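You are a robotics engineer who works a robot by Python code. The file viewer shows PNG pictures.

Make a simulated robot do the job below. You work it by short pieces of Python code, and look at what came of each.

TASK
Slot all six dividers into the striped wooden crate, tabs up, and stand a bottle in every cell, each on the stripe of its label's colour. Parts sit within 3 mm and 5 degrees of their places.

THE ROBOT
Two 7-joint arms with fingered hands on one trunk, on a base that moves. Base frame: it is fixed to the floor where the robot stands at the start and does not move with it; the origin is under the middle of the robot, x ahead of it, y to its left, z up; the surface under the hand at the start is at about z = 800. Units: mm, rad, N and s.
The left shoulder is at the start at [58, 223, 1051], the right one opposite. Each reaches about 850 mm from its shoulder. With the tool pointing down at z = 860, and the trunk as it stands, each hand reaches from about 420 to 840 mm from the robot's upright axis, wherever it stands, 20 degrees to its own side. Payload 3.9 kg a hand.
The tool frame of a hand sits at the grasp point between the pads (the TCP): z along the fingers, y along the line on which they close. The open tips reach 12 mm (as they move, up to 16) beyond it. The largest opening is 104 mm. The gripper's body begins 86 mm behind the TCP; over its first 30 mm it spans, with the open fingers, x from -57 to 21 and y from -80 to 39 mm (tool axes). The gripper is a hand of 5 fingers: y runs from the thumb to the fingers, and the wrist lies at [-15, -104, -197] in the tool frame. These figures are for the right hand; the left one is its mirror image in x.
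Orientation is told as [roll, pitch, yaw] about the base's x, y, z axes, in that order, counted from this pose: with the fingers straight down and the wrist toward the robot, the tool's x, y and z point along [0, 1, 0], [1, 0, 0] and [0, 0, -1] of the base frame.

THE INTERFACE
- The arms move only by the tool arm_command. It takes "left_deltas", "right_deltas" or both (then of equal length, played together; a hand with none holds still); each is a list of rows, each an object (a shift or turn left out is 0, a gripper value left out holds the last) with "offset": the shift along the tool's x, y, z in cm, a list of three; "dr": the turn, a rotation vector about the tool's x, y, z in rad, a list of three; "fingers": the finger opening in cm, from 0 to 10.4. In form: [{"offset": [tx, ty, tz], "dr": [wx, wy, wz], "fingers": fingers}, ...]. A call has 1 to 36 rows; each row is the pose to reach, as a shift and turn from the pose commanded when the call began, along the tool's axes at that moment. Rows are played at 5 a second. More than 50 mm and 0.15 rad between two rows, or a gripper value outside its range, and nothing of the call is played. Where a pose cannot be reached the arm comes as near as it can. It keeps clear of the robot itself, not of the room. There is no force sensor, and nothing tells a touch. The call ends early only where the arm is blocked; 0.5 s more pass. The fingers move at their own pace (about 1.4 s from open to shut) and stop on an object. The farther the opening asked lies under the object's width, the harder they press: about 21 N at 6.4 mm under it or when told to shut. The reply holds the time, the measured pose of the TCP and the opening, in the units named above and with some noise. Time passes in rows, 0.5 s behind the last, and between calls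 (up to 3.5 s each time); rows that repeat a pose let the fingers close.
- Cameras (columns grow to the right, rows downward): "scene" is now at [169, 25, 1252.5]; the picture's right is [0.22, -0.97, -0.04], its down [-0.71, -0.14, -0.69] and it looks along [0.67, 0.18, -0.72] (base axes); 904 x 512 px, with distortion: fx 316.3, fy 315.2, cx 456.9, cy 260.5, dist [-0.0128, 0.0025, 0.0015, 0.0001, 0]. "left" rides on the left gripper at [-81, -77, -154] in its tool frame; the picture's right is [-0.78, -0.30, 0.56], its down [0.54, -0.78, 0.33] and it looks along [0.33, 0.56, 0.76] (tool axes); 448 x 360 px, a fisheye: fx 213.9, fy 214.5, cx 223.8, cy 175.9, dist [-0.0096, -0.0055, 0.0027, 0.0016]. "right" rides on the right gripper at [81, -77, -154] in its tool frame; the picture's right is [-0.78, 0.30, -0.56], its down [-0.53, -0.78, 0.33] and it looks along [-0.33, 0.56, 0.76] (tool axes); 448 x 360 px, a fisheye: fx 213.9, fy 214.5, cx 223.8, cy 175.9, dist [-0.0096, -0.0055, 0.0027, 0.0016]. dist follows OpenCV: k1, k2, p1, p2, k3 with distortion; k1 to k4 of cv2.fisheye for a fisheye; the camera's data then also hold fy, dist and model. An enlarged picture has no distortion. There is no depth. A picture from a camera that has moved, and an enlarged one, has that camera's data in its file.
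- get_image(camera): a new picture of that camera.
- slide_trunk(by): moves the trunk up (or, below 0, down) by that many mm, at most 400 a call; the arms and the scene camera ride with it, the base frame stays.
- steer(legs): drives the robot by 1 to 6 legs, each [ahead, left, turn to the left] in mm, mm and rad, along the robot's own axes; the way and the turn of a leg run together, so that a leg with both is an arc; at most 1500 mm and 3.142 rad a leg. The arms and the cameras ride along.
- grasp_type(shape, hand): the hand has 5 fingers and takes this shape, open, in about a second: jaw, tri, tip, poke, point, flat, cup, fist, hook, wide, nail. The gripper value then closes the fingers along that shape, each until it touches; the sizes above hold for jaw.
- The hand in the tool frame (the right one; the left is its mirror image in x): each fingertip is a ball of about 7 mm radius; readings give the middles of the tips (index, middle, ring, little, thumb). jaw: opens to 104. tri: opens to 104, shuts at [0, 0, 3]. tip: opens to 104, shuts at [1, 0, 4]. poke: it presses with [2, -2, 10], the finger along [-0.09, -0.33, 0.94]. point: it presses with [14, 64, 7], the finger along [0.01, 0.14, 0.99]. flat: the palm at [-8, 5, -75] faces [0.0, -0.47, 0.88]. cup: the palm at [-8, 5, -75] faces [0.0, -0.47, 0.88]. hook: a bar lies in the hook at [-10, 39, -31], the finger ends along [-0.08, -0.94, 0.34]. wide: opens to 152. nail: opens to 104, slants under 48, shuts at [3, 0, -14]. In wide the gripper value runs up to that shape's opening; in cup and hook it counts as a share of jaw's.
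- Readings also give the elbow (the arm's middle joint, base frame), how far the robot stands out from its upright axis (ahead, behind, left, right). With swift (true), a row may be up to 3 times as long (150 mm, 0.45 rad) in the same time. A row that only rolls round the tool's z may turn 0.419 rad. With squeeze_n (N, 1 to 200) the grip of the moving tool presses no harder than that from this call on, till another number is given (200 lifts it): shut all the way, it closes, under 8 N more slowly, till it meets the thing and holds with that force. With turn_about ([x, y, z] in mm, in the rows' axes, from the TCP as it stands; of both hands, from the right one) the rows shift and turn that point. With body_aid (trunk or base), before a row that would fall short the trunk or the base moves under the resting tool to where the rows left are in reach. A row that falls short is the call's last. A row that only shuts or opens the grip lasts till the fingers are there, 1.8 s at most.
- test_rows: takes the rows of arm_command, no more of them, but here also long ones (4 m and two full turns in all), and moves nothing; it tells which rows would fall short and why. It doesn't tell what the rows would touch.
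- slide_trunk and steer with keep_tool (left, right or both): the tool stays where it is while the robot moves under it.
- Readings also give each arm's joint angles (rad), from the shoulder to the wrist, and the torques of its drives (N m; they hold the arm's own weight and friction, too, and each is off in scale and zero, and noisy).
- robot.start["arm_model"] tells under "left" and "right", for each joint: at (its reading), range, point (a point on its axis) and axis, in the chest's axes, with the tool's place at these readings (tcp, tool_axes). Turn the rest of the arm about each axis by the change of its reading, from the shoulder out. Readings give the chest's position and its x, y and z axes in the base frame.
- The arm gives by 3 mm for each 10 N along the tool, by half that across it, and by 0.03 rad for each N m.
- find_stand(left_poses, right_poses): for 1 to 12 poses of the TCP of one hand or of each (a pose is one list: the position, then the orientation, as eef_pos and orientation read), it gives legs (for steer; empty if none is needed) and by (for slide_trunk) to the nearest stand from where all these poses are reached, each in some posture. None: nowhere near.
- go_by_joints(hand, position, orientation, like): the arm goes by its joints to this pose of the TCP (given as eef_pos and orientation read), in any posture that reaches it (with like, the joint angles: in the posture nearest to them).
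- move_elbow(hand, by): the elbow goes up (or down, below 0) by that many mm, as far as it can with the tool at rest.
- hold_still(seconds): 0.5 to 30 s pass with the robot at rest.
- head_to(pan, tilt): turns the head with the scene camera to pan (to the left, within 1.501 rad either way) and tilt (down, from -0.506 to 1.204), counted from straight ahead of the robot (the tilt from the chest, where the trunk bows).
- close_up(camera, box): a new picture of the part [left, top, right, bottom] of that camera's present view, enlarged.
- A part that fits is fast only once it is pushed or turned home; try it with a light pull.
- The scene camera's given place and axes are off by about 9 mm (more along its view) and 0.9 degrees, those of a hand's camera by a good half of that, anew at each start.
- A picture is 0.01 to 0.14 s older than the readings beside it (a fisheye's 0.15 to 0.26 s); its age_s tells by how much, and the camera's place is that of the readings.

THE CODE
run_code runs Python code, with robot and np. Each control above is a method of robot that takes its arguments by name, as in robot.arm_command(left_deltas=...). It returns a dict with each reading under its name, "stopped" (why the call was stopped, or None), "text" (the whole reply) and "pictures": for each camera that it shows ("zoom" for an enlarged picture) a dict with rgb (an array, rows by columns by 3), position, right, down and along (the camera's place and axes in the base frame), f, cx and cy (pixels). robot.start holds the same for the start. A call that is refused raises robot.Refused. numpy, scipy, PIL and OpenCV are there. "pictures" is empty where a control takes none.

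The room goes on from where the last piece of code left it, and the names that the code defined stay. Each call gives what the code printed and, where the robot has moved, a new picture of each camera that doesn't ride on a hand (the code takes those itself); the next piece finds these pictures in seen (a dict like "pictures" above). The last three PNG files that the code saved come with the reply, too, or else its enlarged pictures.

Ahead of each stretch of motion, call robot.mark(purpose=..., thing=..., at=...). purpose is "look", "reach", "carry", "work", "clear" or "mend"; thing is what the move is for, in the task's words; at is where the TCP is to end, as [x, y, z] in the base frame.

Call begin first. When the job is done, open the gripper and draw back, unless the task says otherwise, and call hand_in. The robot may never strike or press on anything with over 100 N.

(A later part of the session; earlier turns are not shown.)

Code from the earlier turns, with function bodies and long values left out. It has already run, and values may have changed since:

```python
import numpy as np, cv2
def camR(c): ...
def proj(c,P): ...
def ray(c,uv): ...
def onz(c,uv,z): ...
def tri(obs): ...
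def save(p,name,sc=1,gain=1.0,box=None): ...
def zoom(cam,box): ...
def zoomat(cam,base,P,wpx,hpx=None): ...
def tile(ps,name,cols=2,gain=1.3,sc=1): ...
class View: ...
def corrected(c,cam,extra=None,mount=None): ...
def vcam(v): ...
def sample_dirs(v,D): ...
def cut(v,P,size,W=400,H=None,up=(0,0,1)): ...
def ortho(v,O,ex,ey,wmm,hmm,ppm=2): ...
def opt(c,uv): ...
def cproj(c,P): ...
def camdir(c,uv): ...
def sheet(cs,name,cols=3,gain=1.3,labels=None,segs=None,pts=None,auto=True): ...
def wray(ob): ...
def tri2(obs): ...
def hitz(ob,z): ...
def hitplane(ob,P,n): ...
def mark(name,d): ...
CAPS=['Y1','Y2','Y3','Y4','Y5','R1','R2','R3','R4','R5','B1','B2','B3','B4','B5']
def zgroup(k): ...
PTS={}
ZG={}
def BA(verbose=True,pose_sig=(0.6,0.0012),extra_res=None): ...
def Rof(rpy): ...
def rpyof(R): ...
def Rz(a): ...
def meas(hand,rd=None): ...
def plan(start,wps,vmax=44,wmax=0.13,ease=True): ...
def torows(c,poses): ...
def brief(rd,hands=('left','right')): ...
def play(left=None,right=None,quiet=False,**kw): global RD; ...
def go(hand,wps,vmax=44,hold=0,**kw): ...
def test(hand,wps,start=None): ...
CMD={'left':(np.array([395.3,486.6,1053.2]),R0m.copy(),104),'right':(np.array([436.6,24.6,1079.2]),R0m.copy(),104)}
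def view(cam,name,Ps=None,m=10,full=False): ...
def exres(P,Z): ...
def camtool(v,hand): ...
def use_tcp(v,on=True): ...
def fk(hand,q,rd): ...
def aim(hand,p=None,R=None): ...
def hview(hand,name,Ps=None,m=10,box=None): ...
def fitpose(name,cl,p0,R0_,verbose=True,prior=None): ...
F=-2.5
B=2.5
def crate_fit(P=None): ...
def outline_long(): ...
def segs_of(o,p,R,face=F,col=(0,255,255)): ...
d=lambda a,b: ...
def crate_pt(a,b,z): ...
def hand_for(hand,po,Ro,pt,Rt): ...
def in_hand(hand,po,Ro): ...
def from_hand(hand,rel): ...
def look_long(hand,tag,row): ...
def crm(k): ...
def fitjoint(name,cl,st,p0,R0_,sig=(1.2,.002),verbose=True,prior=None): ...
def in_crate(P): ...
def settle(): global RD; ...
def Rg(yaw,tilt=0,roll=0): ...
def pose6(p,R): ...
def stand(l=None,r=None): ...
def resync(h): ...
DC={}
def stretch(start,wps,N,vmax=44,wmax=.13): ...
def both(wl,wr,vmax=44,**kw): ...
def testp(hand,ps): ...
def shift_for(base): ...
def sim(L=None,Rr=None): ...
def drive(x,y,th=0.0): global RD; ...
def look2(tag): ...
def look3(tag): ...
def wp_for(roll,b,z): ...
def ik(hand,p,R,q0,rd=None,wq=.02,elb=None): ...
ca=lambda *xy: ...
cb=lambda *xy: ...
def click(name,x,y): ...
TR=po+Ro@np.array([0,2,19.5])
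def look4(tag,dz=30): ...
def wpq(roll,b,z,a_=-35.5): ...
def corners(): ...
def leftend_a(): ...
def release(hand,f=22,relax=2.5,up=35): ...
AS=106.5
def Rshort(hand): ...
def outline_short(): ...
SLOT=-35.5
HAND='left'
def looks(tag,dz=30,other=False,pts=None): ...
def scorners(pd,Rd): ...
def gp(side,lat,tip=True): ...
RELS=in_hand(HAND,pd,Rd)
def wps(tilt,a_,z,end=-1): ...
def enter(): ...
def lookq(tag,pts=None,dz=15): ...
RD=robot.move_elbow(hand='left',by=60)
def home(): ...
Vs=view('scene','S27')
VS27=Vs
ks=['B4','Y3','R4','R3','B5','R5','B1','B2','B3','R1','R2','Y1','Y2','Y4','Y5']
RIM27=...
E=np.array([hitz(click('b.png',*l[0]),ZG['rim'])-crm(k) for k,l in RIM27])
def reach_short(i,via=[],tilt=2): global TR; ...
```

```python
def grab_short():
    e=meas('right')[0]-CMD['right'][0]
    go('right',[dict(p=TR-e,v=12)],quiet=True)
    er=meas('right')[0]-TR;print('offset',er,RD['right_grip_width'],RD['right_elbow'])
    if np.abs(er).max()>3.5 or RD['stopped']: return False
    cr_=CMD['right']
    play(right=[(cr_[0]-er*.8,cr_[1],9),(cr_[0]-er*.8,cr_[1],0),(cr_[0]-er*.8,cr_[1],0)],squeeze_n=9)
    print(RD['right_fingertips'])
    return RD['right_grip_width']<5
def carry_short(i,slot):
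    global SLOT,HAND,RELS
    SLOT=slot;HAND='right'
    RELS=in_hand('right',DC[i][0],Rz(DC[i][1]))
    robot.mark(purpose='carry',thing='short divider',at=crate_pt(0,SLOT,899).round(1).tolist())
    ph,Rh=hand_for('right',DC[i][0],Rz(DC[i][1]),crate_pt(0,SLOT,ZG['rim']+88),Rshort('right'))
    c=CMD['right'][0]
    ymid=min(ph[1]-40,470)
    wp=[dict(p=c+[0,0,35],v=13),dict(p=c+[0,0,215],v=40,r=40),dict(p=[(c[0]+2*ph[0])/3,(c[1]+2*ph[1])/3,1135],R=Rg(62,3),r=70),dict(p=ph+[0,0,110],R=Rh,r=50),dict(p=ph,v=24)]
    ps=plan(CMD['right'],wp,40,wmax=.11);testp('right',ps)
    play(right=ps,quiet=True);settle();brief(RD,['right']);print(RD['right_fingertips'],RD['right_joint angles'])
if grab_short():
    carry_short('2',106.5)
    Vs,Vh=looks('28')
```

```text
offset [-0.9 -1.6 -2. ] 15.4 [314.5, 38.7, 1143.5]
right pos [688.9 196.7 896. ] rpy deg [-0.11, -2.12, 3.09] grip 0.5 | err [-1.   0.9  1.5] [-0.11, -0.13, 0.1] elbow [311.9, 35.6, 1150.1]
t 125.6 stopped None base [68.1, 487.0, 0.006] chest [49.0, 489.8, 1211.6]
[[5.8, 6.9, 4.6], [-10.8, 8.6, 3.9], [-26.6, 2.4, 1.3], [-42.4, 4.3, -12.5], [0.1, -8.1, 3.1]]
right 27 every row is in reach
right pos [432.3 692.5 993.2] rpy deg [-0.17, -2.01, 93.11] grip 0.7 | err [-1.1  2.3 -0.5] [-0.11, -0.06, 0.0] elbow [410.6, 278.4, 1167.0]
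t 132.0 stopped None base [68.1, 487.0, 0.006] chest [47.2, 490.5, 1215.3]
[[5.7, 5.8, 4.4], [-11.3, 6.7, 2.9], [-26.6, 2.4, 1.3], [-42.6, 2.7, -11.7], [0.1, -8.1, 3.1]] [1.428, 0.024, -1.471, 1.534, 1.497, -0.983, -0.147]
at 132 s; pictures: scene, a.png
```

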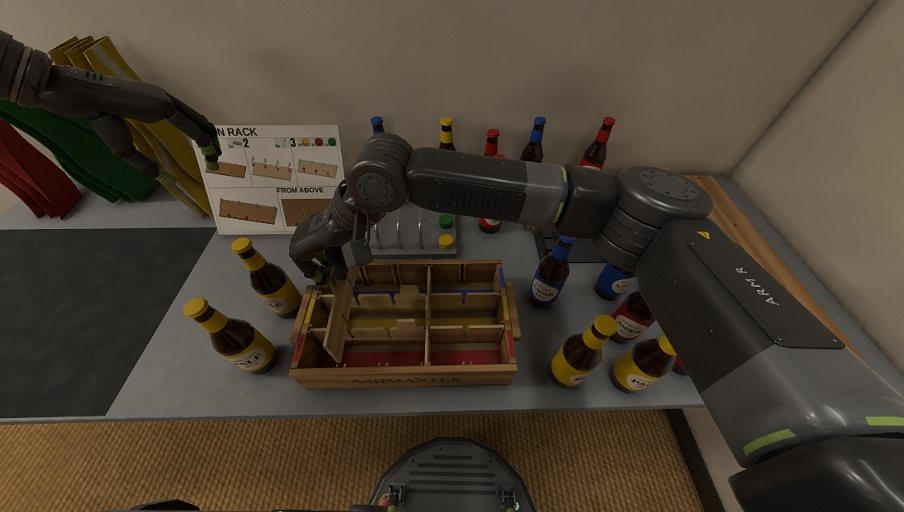

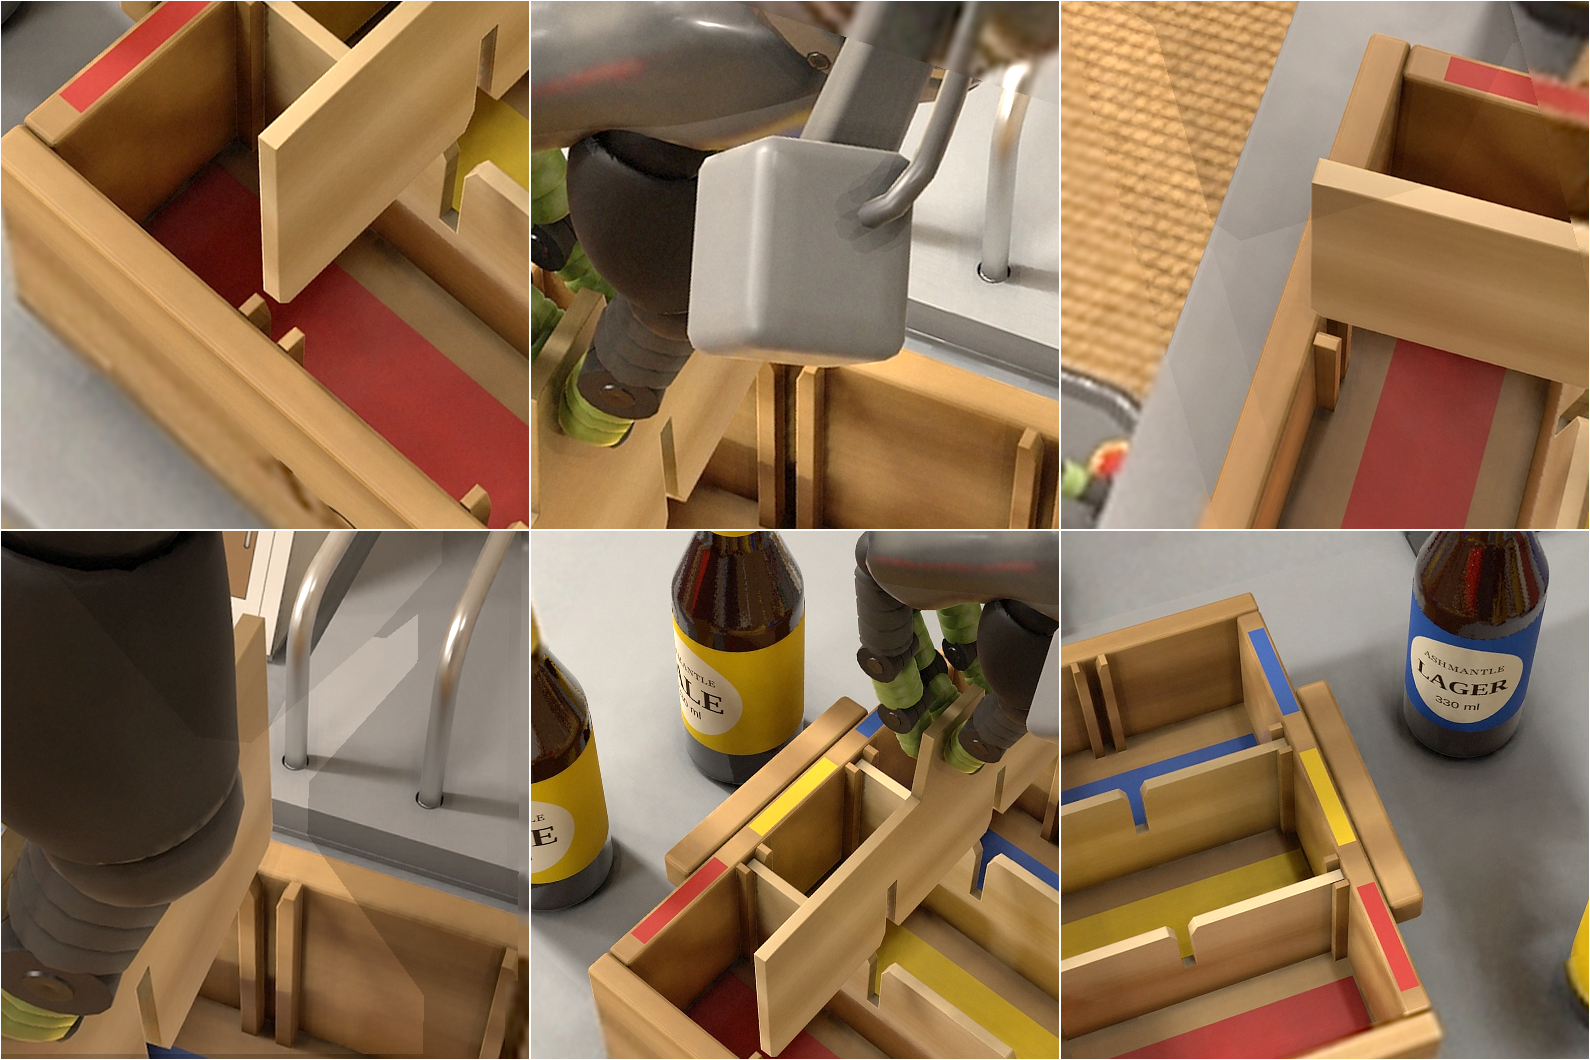

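```python
cl=[((F,AS,0),[(273,145),(1311,181)]),((B,AS,0),[(257,134),(1320,158)]),((F,AS,-66),[(278,292),(1311,310)]),((F,AS-3,-70),[(1322,318)]),((F,-AS,0),[(265,617)]),((B,-AS,0),[(245,613)]),((F,-AS,-66),[(272,833)]),((F,-32.5,-35),[(135,988)]),((F,-38.5,-35),[(150,965)]),((F,32.5,-35),[(497,24)])]
st=[(gp(-1,8.1),[(255,290)]),(gp(-1,5.1),[(264,298)]),(gp(-1,-5.1),[(292,325),(1342,338)]),(gp(-1,-8.1),[(303,333),(1338,351)]),(gp(-1,-5.1,False),[(1317,330)]),(gp(1,-5.1,False),[(290,880),(808,364)]),(gp(1,-8.1,False),[(302,884),(821,368)]),(gp(1,-5.1),[(283,900),(801,378)]),(gp(1,-8.1),[(296,903),(814,382)]),
('Ly_bo',[(819,757)]),('Ly_bi',[(834,767)]),('Ly_fi',[(762,838)]),('Ly_fo',[(748,829)]),('Lr_bo',[(714,857)]),('Lr_bi',[(729,867)]),('Lr_fi',[(644,943),(1443,80)]),('Lr_fo',[(631,933),(1450,55)]),
('Rb_bi',[(1248,630)]),('Rb_bo',[(1264,627)]),('Ry_fi',[(1337,844)]),('Ry_fo',[(1355,840)]),('Rr_fi',[(1399,991)]),('Rr_fo',[(1418,986)])]
pd,Rd=from_hand(HAND,RELS);print('pred',scorners(pd,Rd))
pd,Rd=fitjoint('a.png',cl,st,pd,Rd);print(scorners(pd,Rd))
RELS=in_hand(HAND,pd,Rd)
def align(tag):
    play(**{HAND:plan(CMD[HAND],[dict(**wps(2.5,-105.6,9),v=6)],wmax=.03)},quiet=True);settle();brief(RD,[HAND]);print(RD[HAND+'_fingertips'])
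    pd,Rd=from_hand(HAND,RELS);print(scorners(pd,Rd))
    return lookq(tag,[pd+Rd@np.array(m) for m in [(F,-AS,0),(F,AS,0),(F,-AS,-66),(F,AS,-66)]],25)
Vs,Vh=align('29')
```

```text
pred [array([105.6, 108.7,  21.6]), array([-107.4,  108.7,   21.4]), array([105.5, 108.8,  87.6]), array([-107.5,  108.8,   87.4])]
fit p [433.5 691.3 974.4] rpy [0.29, 2.02, 94.5] sd [0.2 0.3 0.4] [0.24, 0.17, 0.11]
 res obj [0.3, 0.3, 0.6, 0.1, 2.1, 0.4, 0.3, 0.2, 0.3, 1.6, 0.6, 0.3, 0.1] static [0.6, 0.6, 0.5, 0.7, 0.3, 0.6, 0.6, 0.5, 1.6, 0.3, 1.4, 0.5, 0.9, 0.7, 0.8, 2.3, 1.3, 0.7, 0.6, 0.3, 0.6, 0.6, 0.4, 0.5, 0.4, 1.2, 1.0, 0.7, 0.3, 0.3, 0.5]
 views [('S28', [4.5, 4.6, -0.5], [0.48, -0.35, 0.24]), ('R28', [-0.2, -1.7, 0.3], [0.04, 0.08, -0.03])]
[array([104.4, 107.7,  23.2]), array([-108.6,  102.1,   24.3]), array([104.7, 110. ,  89.2]), array([-108.3,  104.4,   90.3])]
right pos [432.4 690.4 984.1] rpy deg [-3.15, -3.9, 91.96] grip 0.7 | err [0.  1.6 0.5] [-0.3, -0.29, 0.14] elbow [414.1, 271.6, 1165.0]
t 133.5 stopped None base [68.1, 487.0, 0.006] chest [46.9, 490.8, 1212.5]
[[5.7, 5.8, 4.4], [-11.4, 7.4, 4.3], [-26.6, 2.4, 1.3], [-42.6, 2.7, -11.7], [0.1, -8.1, 3.1]]
[array([108.7, 105.8,  19.8]), array([-104.1,  105.2,    9.7]), array([105.5, 106. ,  85.7]), array([-107.2,  105.4,   75.6])]
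at 134 s; pictures: scene, a.png
```

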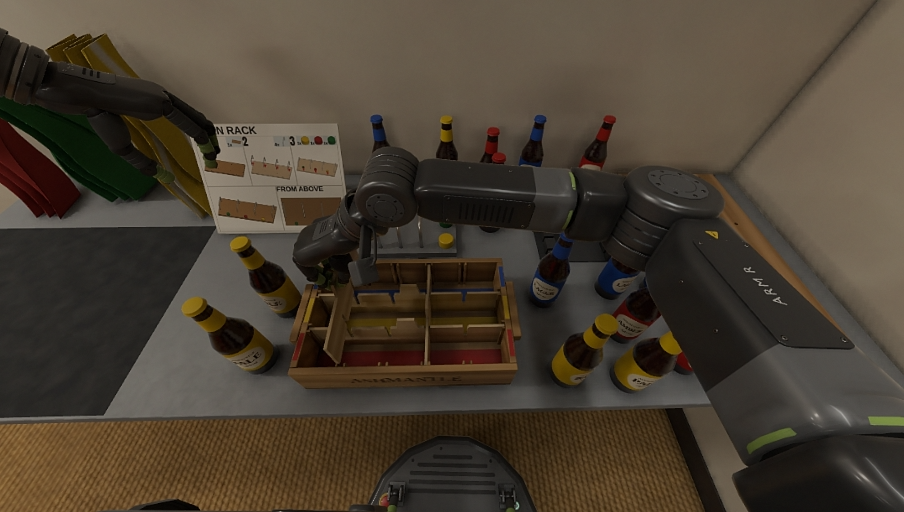

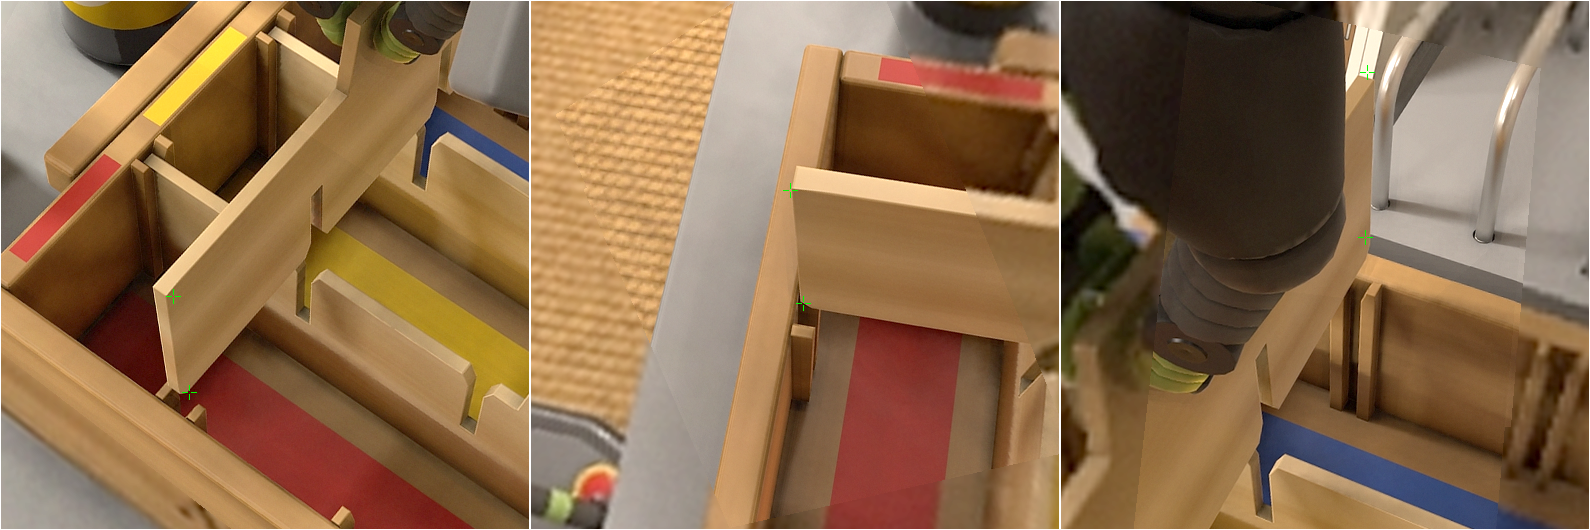

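```python
cl=[((F,AS,0),[(168,293),(791,189)]),((B,AS,0),[(152,282),(795,166)]),((F,AS,-66),[(802,302)]),((F,AS-3,-70),[(812,310)]),((F,-AS,0),[(1374,79)]),((F,-AS,-66),[(1369,245)]),((F,-32.5,-35),[(1255,360)]),((F,-38.5,-35),[(1268,342)]),((F,32.5,-35),[(322,184)]),((F,20,0),[(349,97)])]
st=[(gp(-1,8.1),[(166,384)]),(gp(-1,-5.1),[(197,405),(815,327)]),(gp(-1,-8.1),[(207,412),(813,340)]),(gp(-1,-5.1,False),[(792,324)]),(gp(1,-5.1,False),[(1370,280)]),(gp(1,-8.1,False),[(1381,283)]),(gp(1,-5.1),[(1364,297)]),(gp(1,-8.1),[(1375,300)]),
('Ly_bo',[(233,27)]),('Ly_bi',[(247,37)]),('Ly_fi',[(158,124)]),('Ly_fo',[(143,114)]),('Lr_bo',[(106,154)]),('Lr_bi',[(121,164)]),('Lr_fi',[(22,263),(878,81)]),('Lr_fo',[(9,250),(881,57)])]
pd,Rd=from_hand(HAND,RELS)
pd,Rd=fitjoint('a.png',cl,st,pd,Rd);print(scorners(pd,Rd))
```

```text
fit p [433.9 690.3 965.2] rpy [-1.71, 0.22, 92.66] sd [0.2 0.3 0.4] [0.23, 0.15, 0.11]
 res obj [0.4, 0.2, 0.8, 0.3, 0.4, 0.3, 0.0, 0.2, 0.2, 0.5, 0.5, 0.6] static [0.6, 0.1, 0.3, 1.1, 0.4, 0.3, 1.1, 0.7, 1.0, 1.0, 0.7, 0.2, 0.8, 0.4, 0.5, 0.2, 1.0, 0.4, 0.3, 0.4]
 views [('S29', [-0.2, -0.3, 0.9], [0.05, -0.05, -0.12]), ('R29', [-0.3, -1.9, 0.6], [-0.07, -0.02, 0.12])]
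[array([106.9, 105.3,  17.7]), array([-106. ,  106.5,   11.4]), array([104.9, 105.6,  83.7]), array([-108. ,  106.8,   77.4])]
at 134 s; pictures: none, as the robot has not moved
```

```python
RELS=in_hand(HAND,pd,Rd)
pd,Rd=enter()
Vs,Vh=lookq('30',[pd+Rd@np.array(m) for m in [(F,-AS,0),(F,AS,0)]])
```

```text
right pos [432.8 691.4 950.8] rpy deg [-1.55, -4.18, 91.85] grip 0.7 | err [-1.6  2.3 -0.3] [-0.2, -0.41, -0.19] elbow [407.4, 272.5, 1143.4]
t 136.5 stopped None base [68.1, 487.0, 0.006] chest [46.9, 490.7, 1212.5]
[[5.7, 5.8, 4.4], [-11.4, 7.4, 4.3], [-26.6, 2.4, 1.3], [-42.6, 2.7, -11.7], [0.1, -8.1, 3.1]]
[array([105. , 106.7, -18.6]), array([-108.,  108.,  -19.]), array([104.9, 106.7,  47.4]), array([-108.1,  107.9,   47. ])]
at 137 s; pictures: scene, a.png
```

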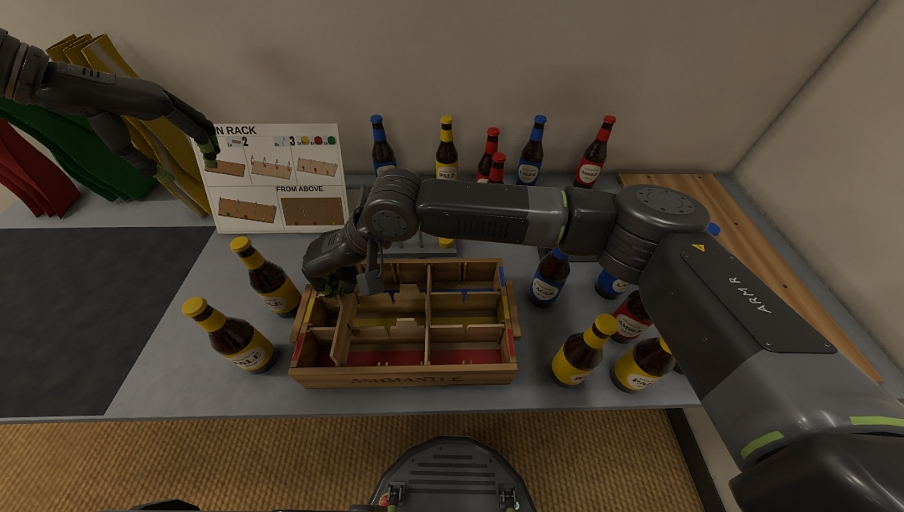

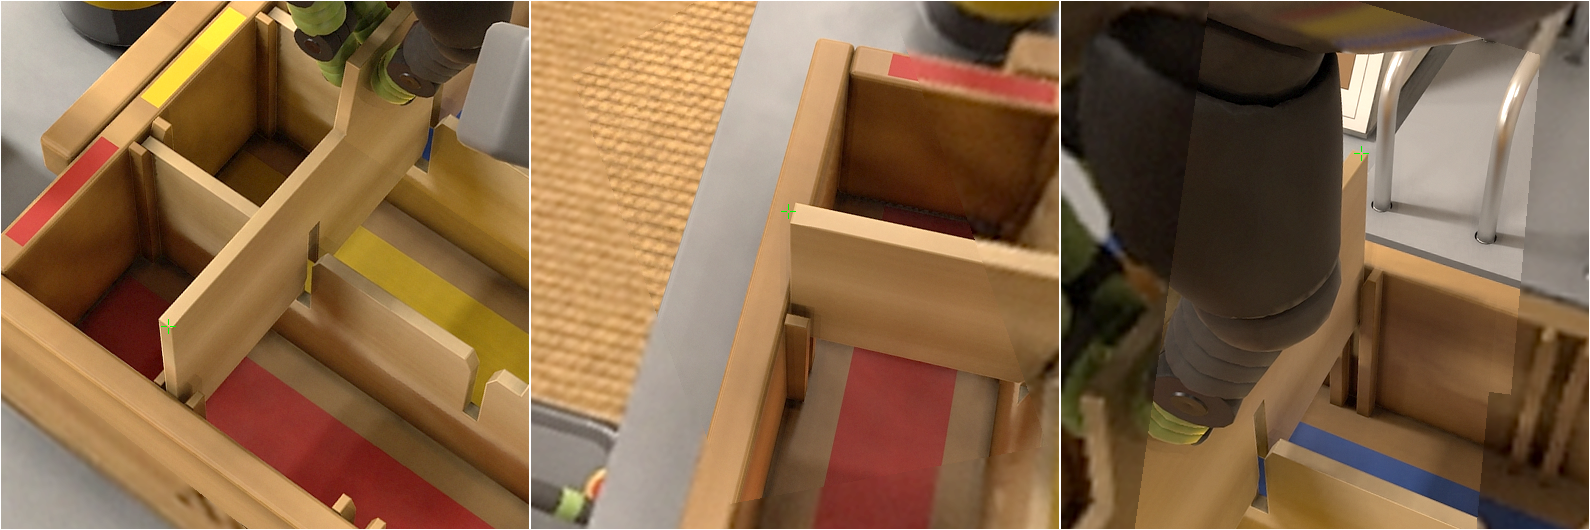

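```python
pd,Rd=home()
Vs,Vh=lookq('31',[crate_pt(s*AS,SLOT-2.5,ZG['rim']-5) for s in(1,-1)],-15)
```

```text
right pos [435.3 691.8 897.9] rpy deg [-1.6, -4.41, 91.79] grip 0.8 | err [-0.3  3.2  1.5] [0.03, -0.45, -0.25] elbow [401.0, 268.4, 1112.8]
t 139.0 stopped None base [68.1, 487.0, 0.006] chest [45.9, 492.5, 1212.4]
[[5.7, 5.8, 4.4], [-11.4, 7.4, 4.3], [-26.6, 2.4, 1.3], [-42.6, 2.7, -11.7], [-0.1, -9.5, 2.4]]
[array([107.6, 107.2, -71.4]), array([-105.4,  108.7,  -72. ]), array([107.4, 106.9,  -5.4]), array([-105.6,  108.4,   -6. ])]
at 139 s; pictures: scene, a.png
```

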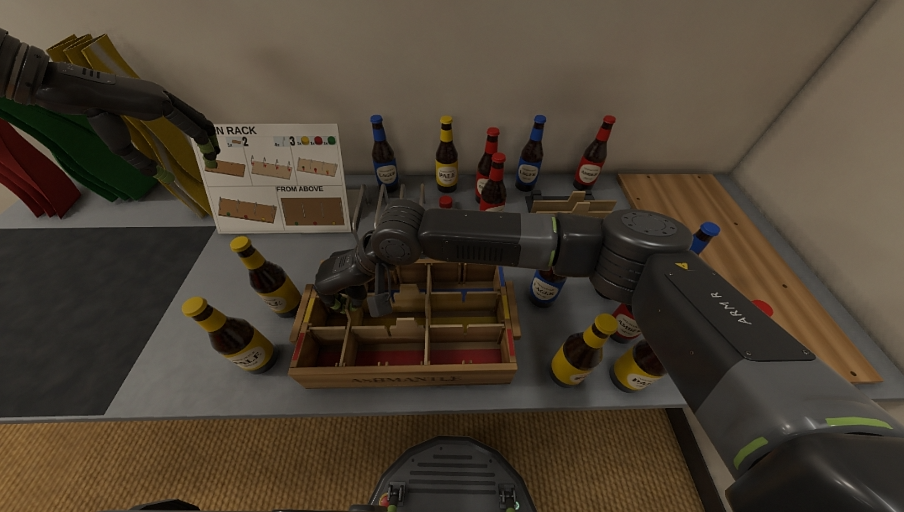

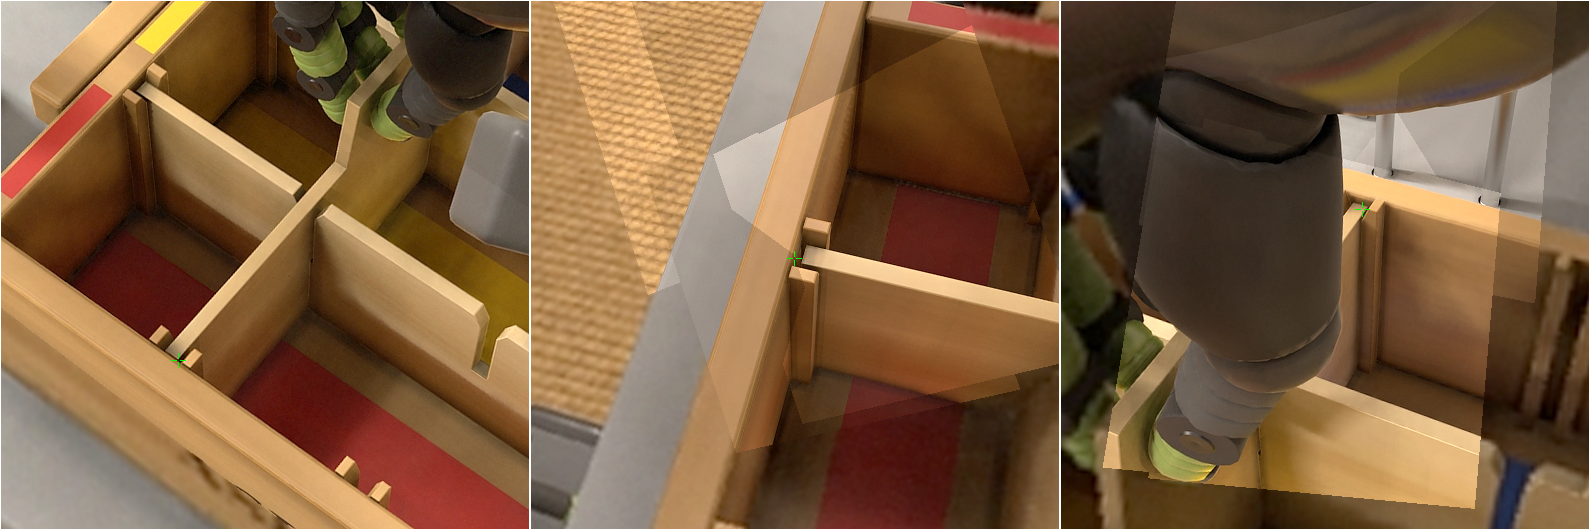

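```python
robot.mark(purpose='clear',thing='short divider',at=(CMD['right'][0]+[0,0,60]).round(1).tolist())
if release('right',20):
    robot.mark(purpose='reach',thing='third short divider',at=(DC['3'][0]+[0,2,19.5]).round(1).tolist())
    c=CMD['right'][0]
    reach_short('3',[dict(p=c+[0,0,70],v=24,r=30),dict(p=[520,480,1090],R=Rg(55,3),r=80)])
```

```text
open 19.9 [[5.7, 17.0, 3.9], [-10.9, 17.1, 3.1], [-27.6, 18.2, -0.4], [-42.9, 19.0, -12.1], [0.0, -18.2, 2.9]]
right pos [728.9 200.9 924.8] rpy deg [0.06, -2.23, 2.92] grip 13.3 | err [-0.3  2.1  0.3] [0.07, -0.23, -0.13] elbow [340.1, 60.3, 1160.3]
t 145.5 stopped None base [68.1, 487.0, 0.006] chest [47.7, 489.8, 1212.5]
[1.375, 0.737, -1.501, 1.196, 1.098, -0.833, 0.574]
at 146 s; pictures: scene
```

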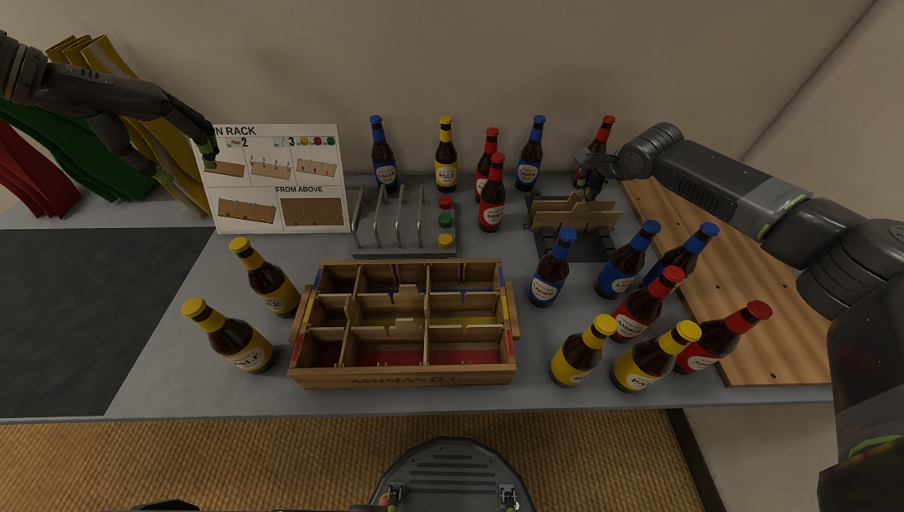

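```python
if grab_short():
    carry_short('3',35.5);settle()
    Vs,Vh=looks('32')
```

```text
offset [-0.  -0.2  1.1] 13.3 [336.9, 66.7, 1143.8]
right pos [729.7 198.3 895.3] rpy deg [0.06, -2.23, 2.92] grip 0.1 | err [0.2 1.4 2.1] [0.07, -0.23, -0.13] elbow [341.4, 67.9, 1142.5]
t 148.5 stopped None base [68.1, 487.0, 0.006] chest [47.6, 489.8, 1212.4]
[[6.7, 7.9, 5.8], [-12.4, 8.8, 3.4], [-27.3, 0.7, 1.5], [-43.4, 2.5, -12.1], [0.4, -6.9, 3.2]]
right 27 every row is in reach
right pos [435.5 622.  992.3] rpy deg [0.0, -2.23, 92.76] grip 0.1 | err [-2.1  1.8 -0.7] [0.0, -0.06, -0.11] elbow [405.0, 212.1, 1158.9]
t 154.9 stopped None base [68.1, 487.0, 0.006] chest [47.0, 491.4, 1215.5]
[[5.3, 7.8, 5.4], [-10.4, 8.2, 3.7], [-27.3, 0.7, 1.5], [-43.4, 2.5, -12.1], [0.4, -6.9, 3.2]] [1.401, 0.236, -1.447, 1.721, 1.517, -0.997, -0.176]
at 155 s; pictures: scene, a.png
```

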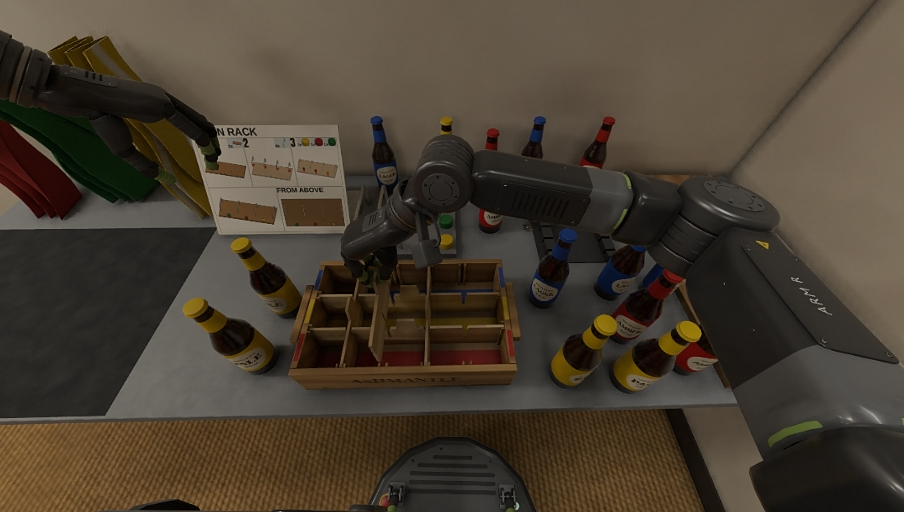

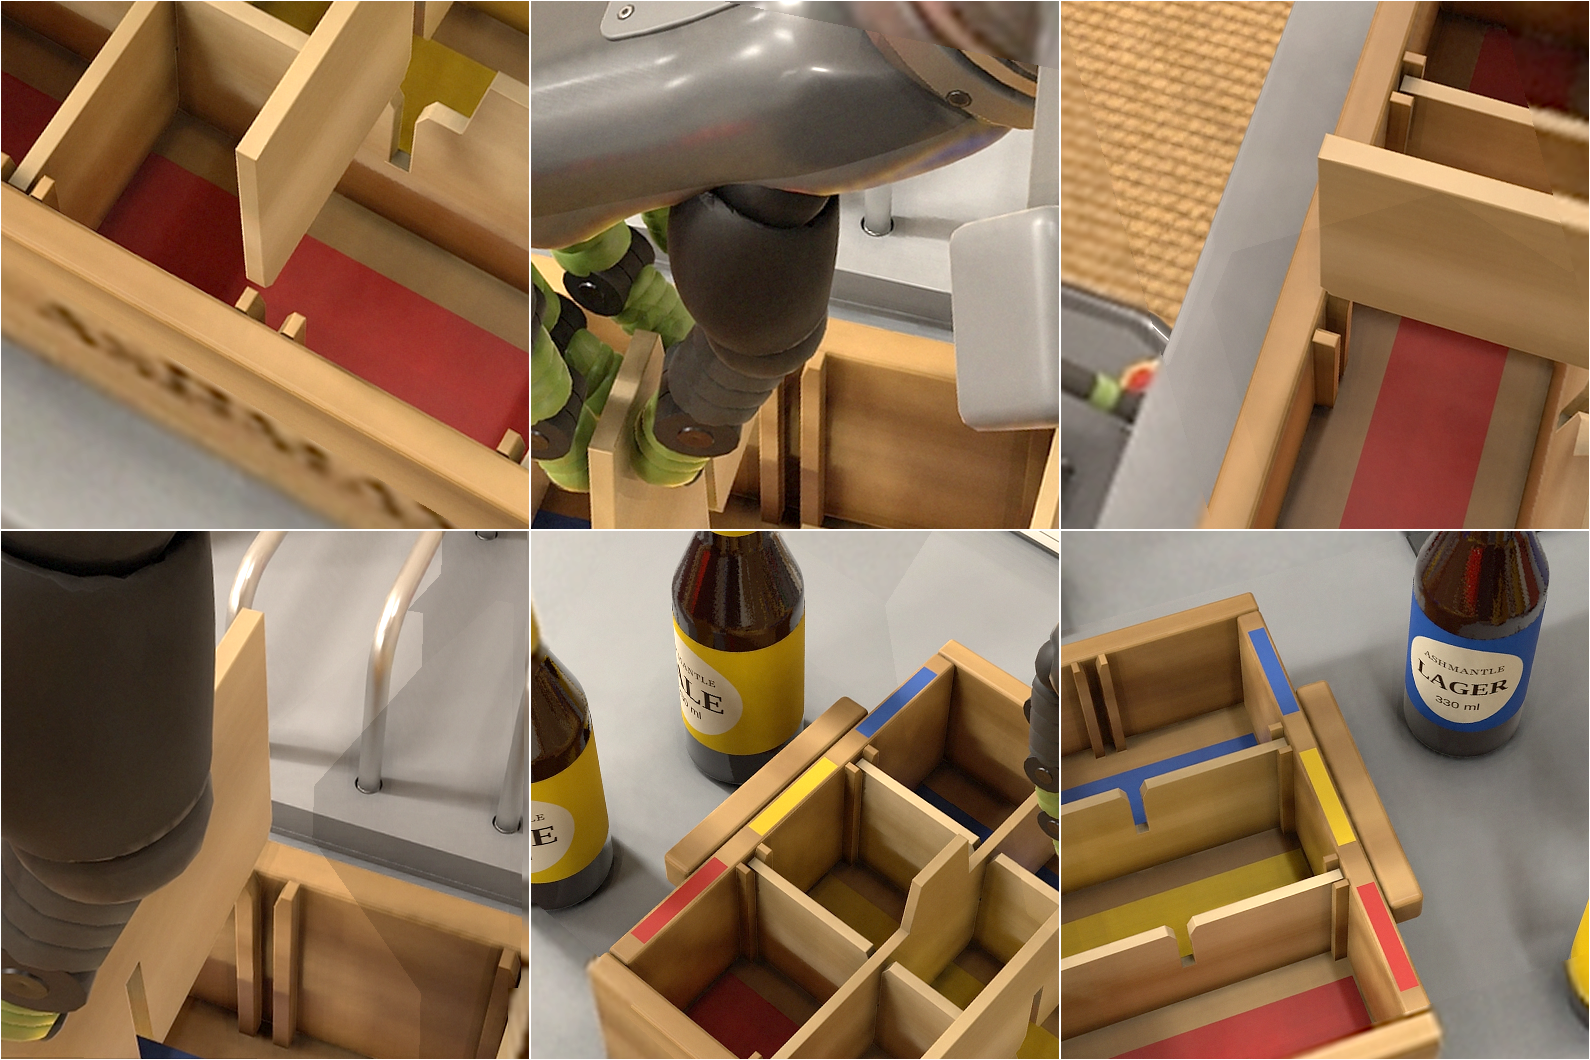

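View /tmp

```text
4.0K	/tmp
```

```python
import inspect
cl=[((F,AS,0),[(255,158),(1318,158)]),((B,AS,0),[(235,150),(1325,134)]),((F,AS,-66),[(265,279),(1321,287)]),((F,AS-3,-70),[(1332,296)]),((F,-AS,0),[(265,613)]),((B,-AS,0),[(246,607)]),((F,-AS,-66),[(271,830)]),((F,-32.5,-35),[(126,986)]),((F,-38.5,-35),[(138,961)]),((F,15,30),[(611,453)]),((B,15,30),[(589,446)]),((F,-15,30),[(657,334)])]
st=[(gp(-1,8.1),[(249,287)]),(gp(-1,5.1),[(259,293)]),(gp(-1,-5.1),[(294,313),(1339,335)]),(gp(-1,-8.1),[(306,319),(1336,348)]),(gp(-1,-5.1,False),[(1316,328)]),(gp(1,-5.1,False),[(288,880)]),(gp(1,-8.1,False),[(299,884)]),(gp(1,-5.1),[(280,900)]),(gp(1,-8.1),[(292,904)]),
('Lb_bo',[(924,667)]),('Lb_bi',[(939,675)]),('Lb_fi',[(870,738)]),('Lb_fo',[(855,729)]),('Ly_bo',[(822,757)]),('Ly_bi',[(838,766)]),('Ly_fi',[(762,838)]),('Ly_fo',[(748,829)]),('Lr_bo',[(714,857)]),('Lr_bi',[(729,867)]),('Lr_fi',[(644,943)]),('Lr_fo',[(631,933)]),('Rb_bi',[(1248,630)]),('Rb_bo',[(1264,627)]),('Ry_fi',[(1337,844)]),('Ry_fo',[(1355,840)]),('Rr_fi',[(1399,991)]),('Rr_fo',[(1418,986)])]
pd,Rd=from_hand(HAND,RELS); print(scorners(pd,Rd))
pd,Rd=fitjoint('a.png',cl,st,pd,Rd); print(scorners(pd,Rd))
import os;print(os.getcwd())
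```

```text
[array([104.6,  37.3,  21.5]), array([-108.4,   37.7,   21.3]), array([104.5,  37.3,  87.5]), array([-108.5,   37.7,   87.3])]
fit p [436.9 623.  973.7] rpy [-0.77, 1.57, 92.76] sd [0.2 0.2 0.4] [0.2, 0.15, 0.1]
 res obj [0.3, 0.1, 0.4, 0.3, 1.7, 0.3, 0.3, 0.1, 0.7, 2.3, 0.2, 0.5, 0.2, 0.4, 0.5] static [0.4, 0.3, 0.3, 0.4, 0.2, 0.4, 0.4, 0.6, 0.4, 0.4, 0.6, 0.4, 0.6, 0.9, 0.4, 1.3, 0.1, 0.7, 0.9, 0.6, 0.2, 0.5, 0.3, 0.5, 0.6, 0.8, 0.0, 0.5, 0.3]
 views [('S32', [0.8, -0.5, -0.1], [-0.03, -0.07, 0.09]), ('R32', [0.4, -1.3, 0.5], [-0.03, -0.01, -0.03])]
[array([105.4,  36.6,  24.5]), array([-107.6,   37.4,   21.7]), array([104.5,  38.4,  90.5]), array([-108.5,   39.2,   87.6])]
/workdir/runs/start0
at 155 s; pictures: none, as the robot has not moved
```

```python
RELS=in_hand(HAND,pd,Rd)
Vs,Vh=align('33')
```

```text
right pos [435.1 618.2 984.3] rpy deg [-1.55, -3.44, 93.39] grip 0.1 | err [-2.   1.8  0.9] [-0.37, 0.11, 0.19] elbow [400.4, 204.0, 1152.2]
t 156.7 stopped None base [68.1, 487.0, 0.006] chest [47.0, 491.4, 1215.5]
[[5.3, 7.8, 5.4], [-10.4, 8.2, 3.7], [-27.3, 0.7, 1.5], [-43.4, 2.5, -12.1], [0.4, -6.9, 3.2]]
[array([107. ,  35.5,  19.4]), array([-105.8,   34.3,   10.8]), array([104.3,  35.9,  85.3]), array([-108.5,   34.7,   76.7])]
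at 157 s; pictures: scene, a.png
```

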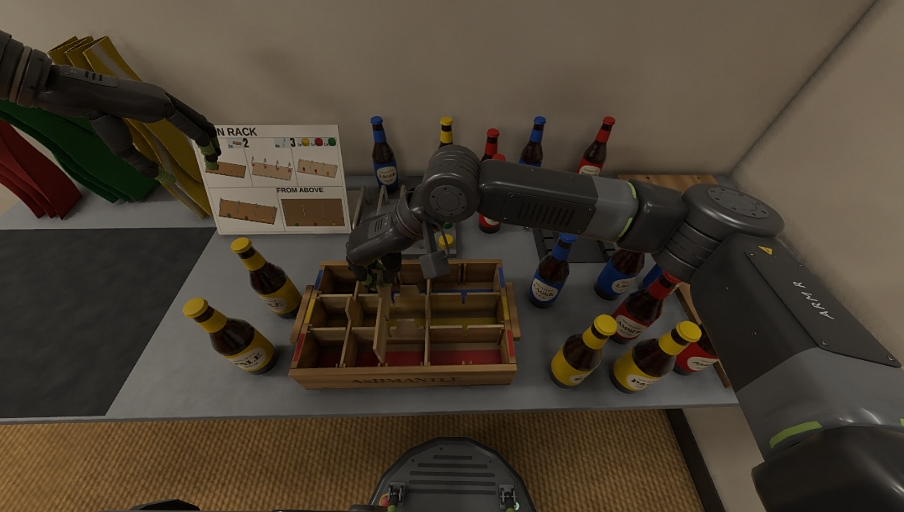

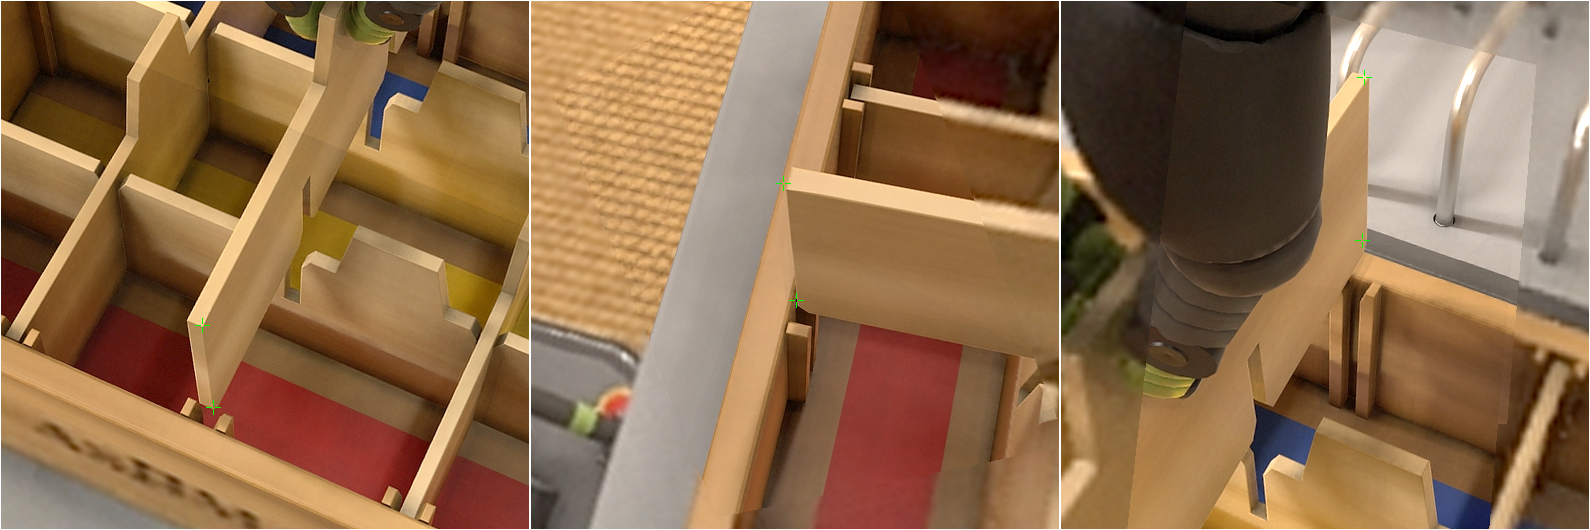

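```python
pd,Rd=enter()
Vs,Vh=lookq('34',[pd+Rd@np.array(m) for m in [(F,-AS,0),(F,AS,0),(F,-AS,-66),(F,AS,-66)]],15)
```

```text
right pos [436.9 619.1 951.8] rpy deg [0.57, -4.01, 92.99] grip 0.1 | err [-3.1  2.5  1.4] [-0.15, -0.08, 0.24] elbow [399.1, 201.2, 1133.8]
t 159.9 stopped None base [68.1, 487.0, 0.006] chest [46.5, 490.3, 1211.9]
[[5.9, 7.7, 3.7], [-11.4, 8.7, 4.1], [-27.3, 0.7, 1.5], [-43.4, 2.5, -12.1], [2.1, -5.2, 2.8]]
[array([105.8,  36.6, -17.1]), array([-107.2,   36.5,  -17.9]), array([105.6,  36.4,  48.9]), array([-107.4,   36.2,   48.1])]
at 160 s; pictures: scene, a.png
```

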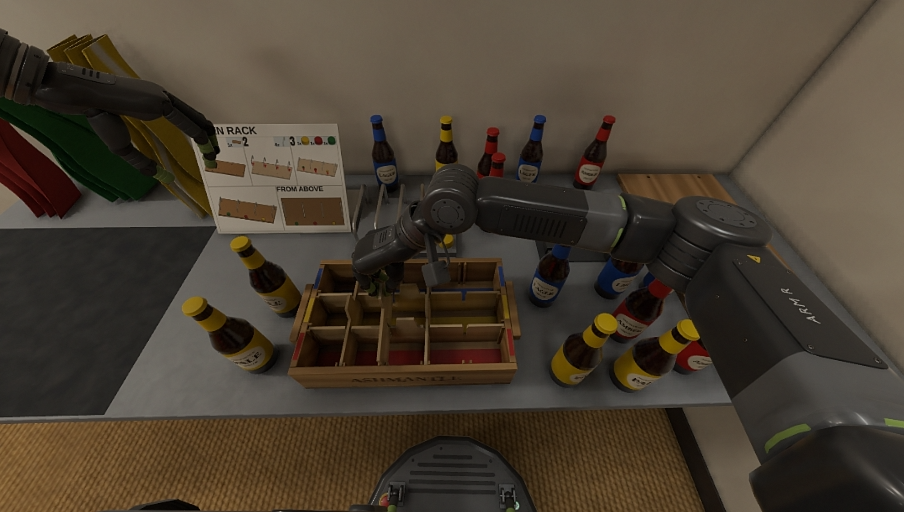

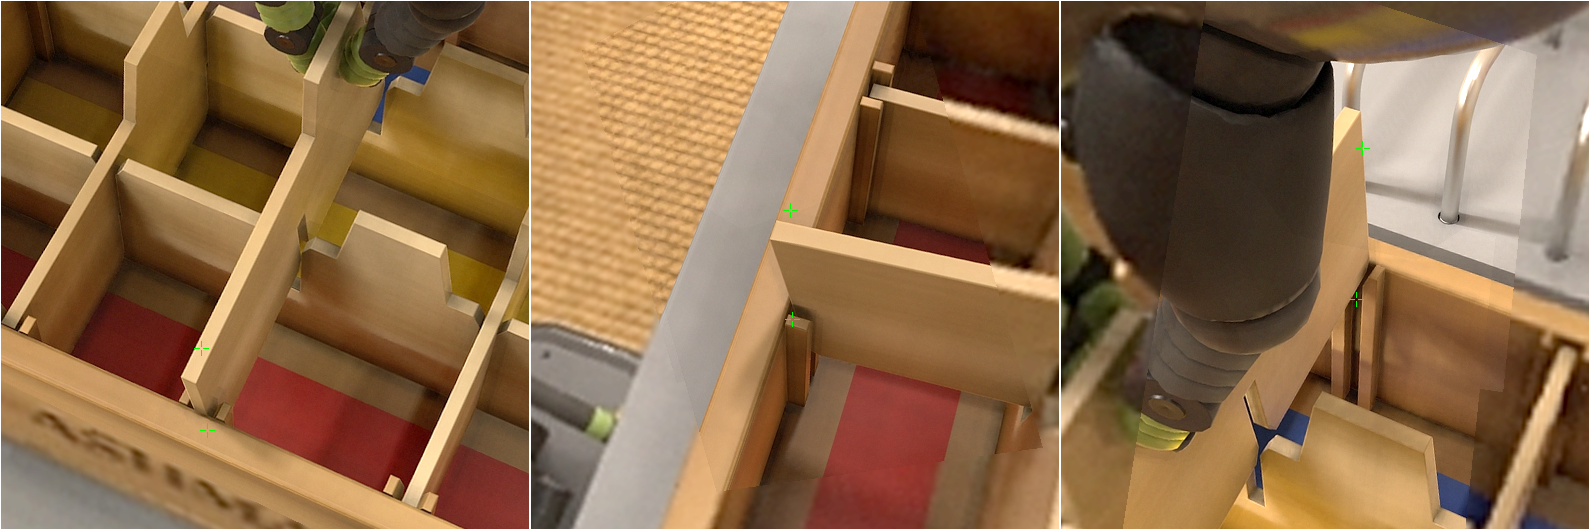

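```python
Vs,Vh=looks('35',dz=15)
```

```text
at 160 s; pictures: a.png
```

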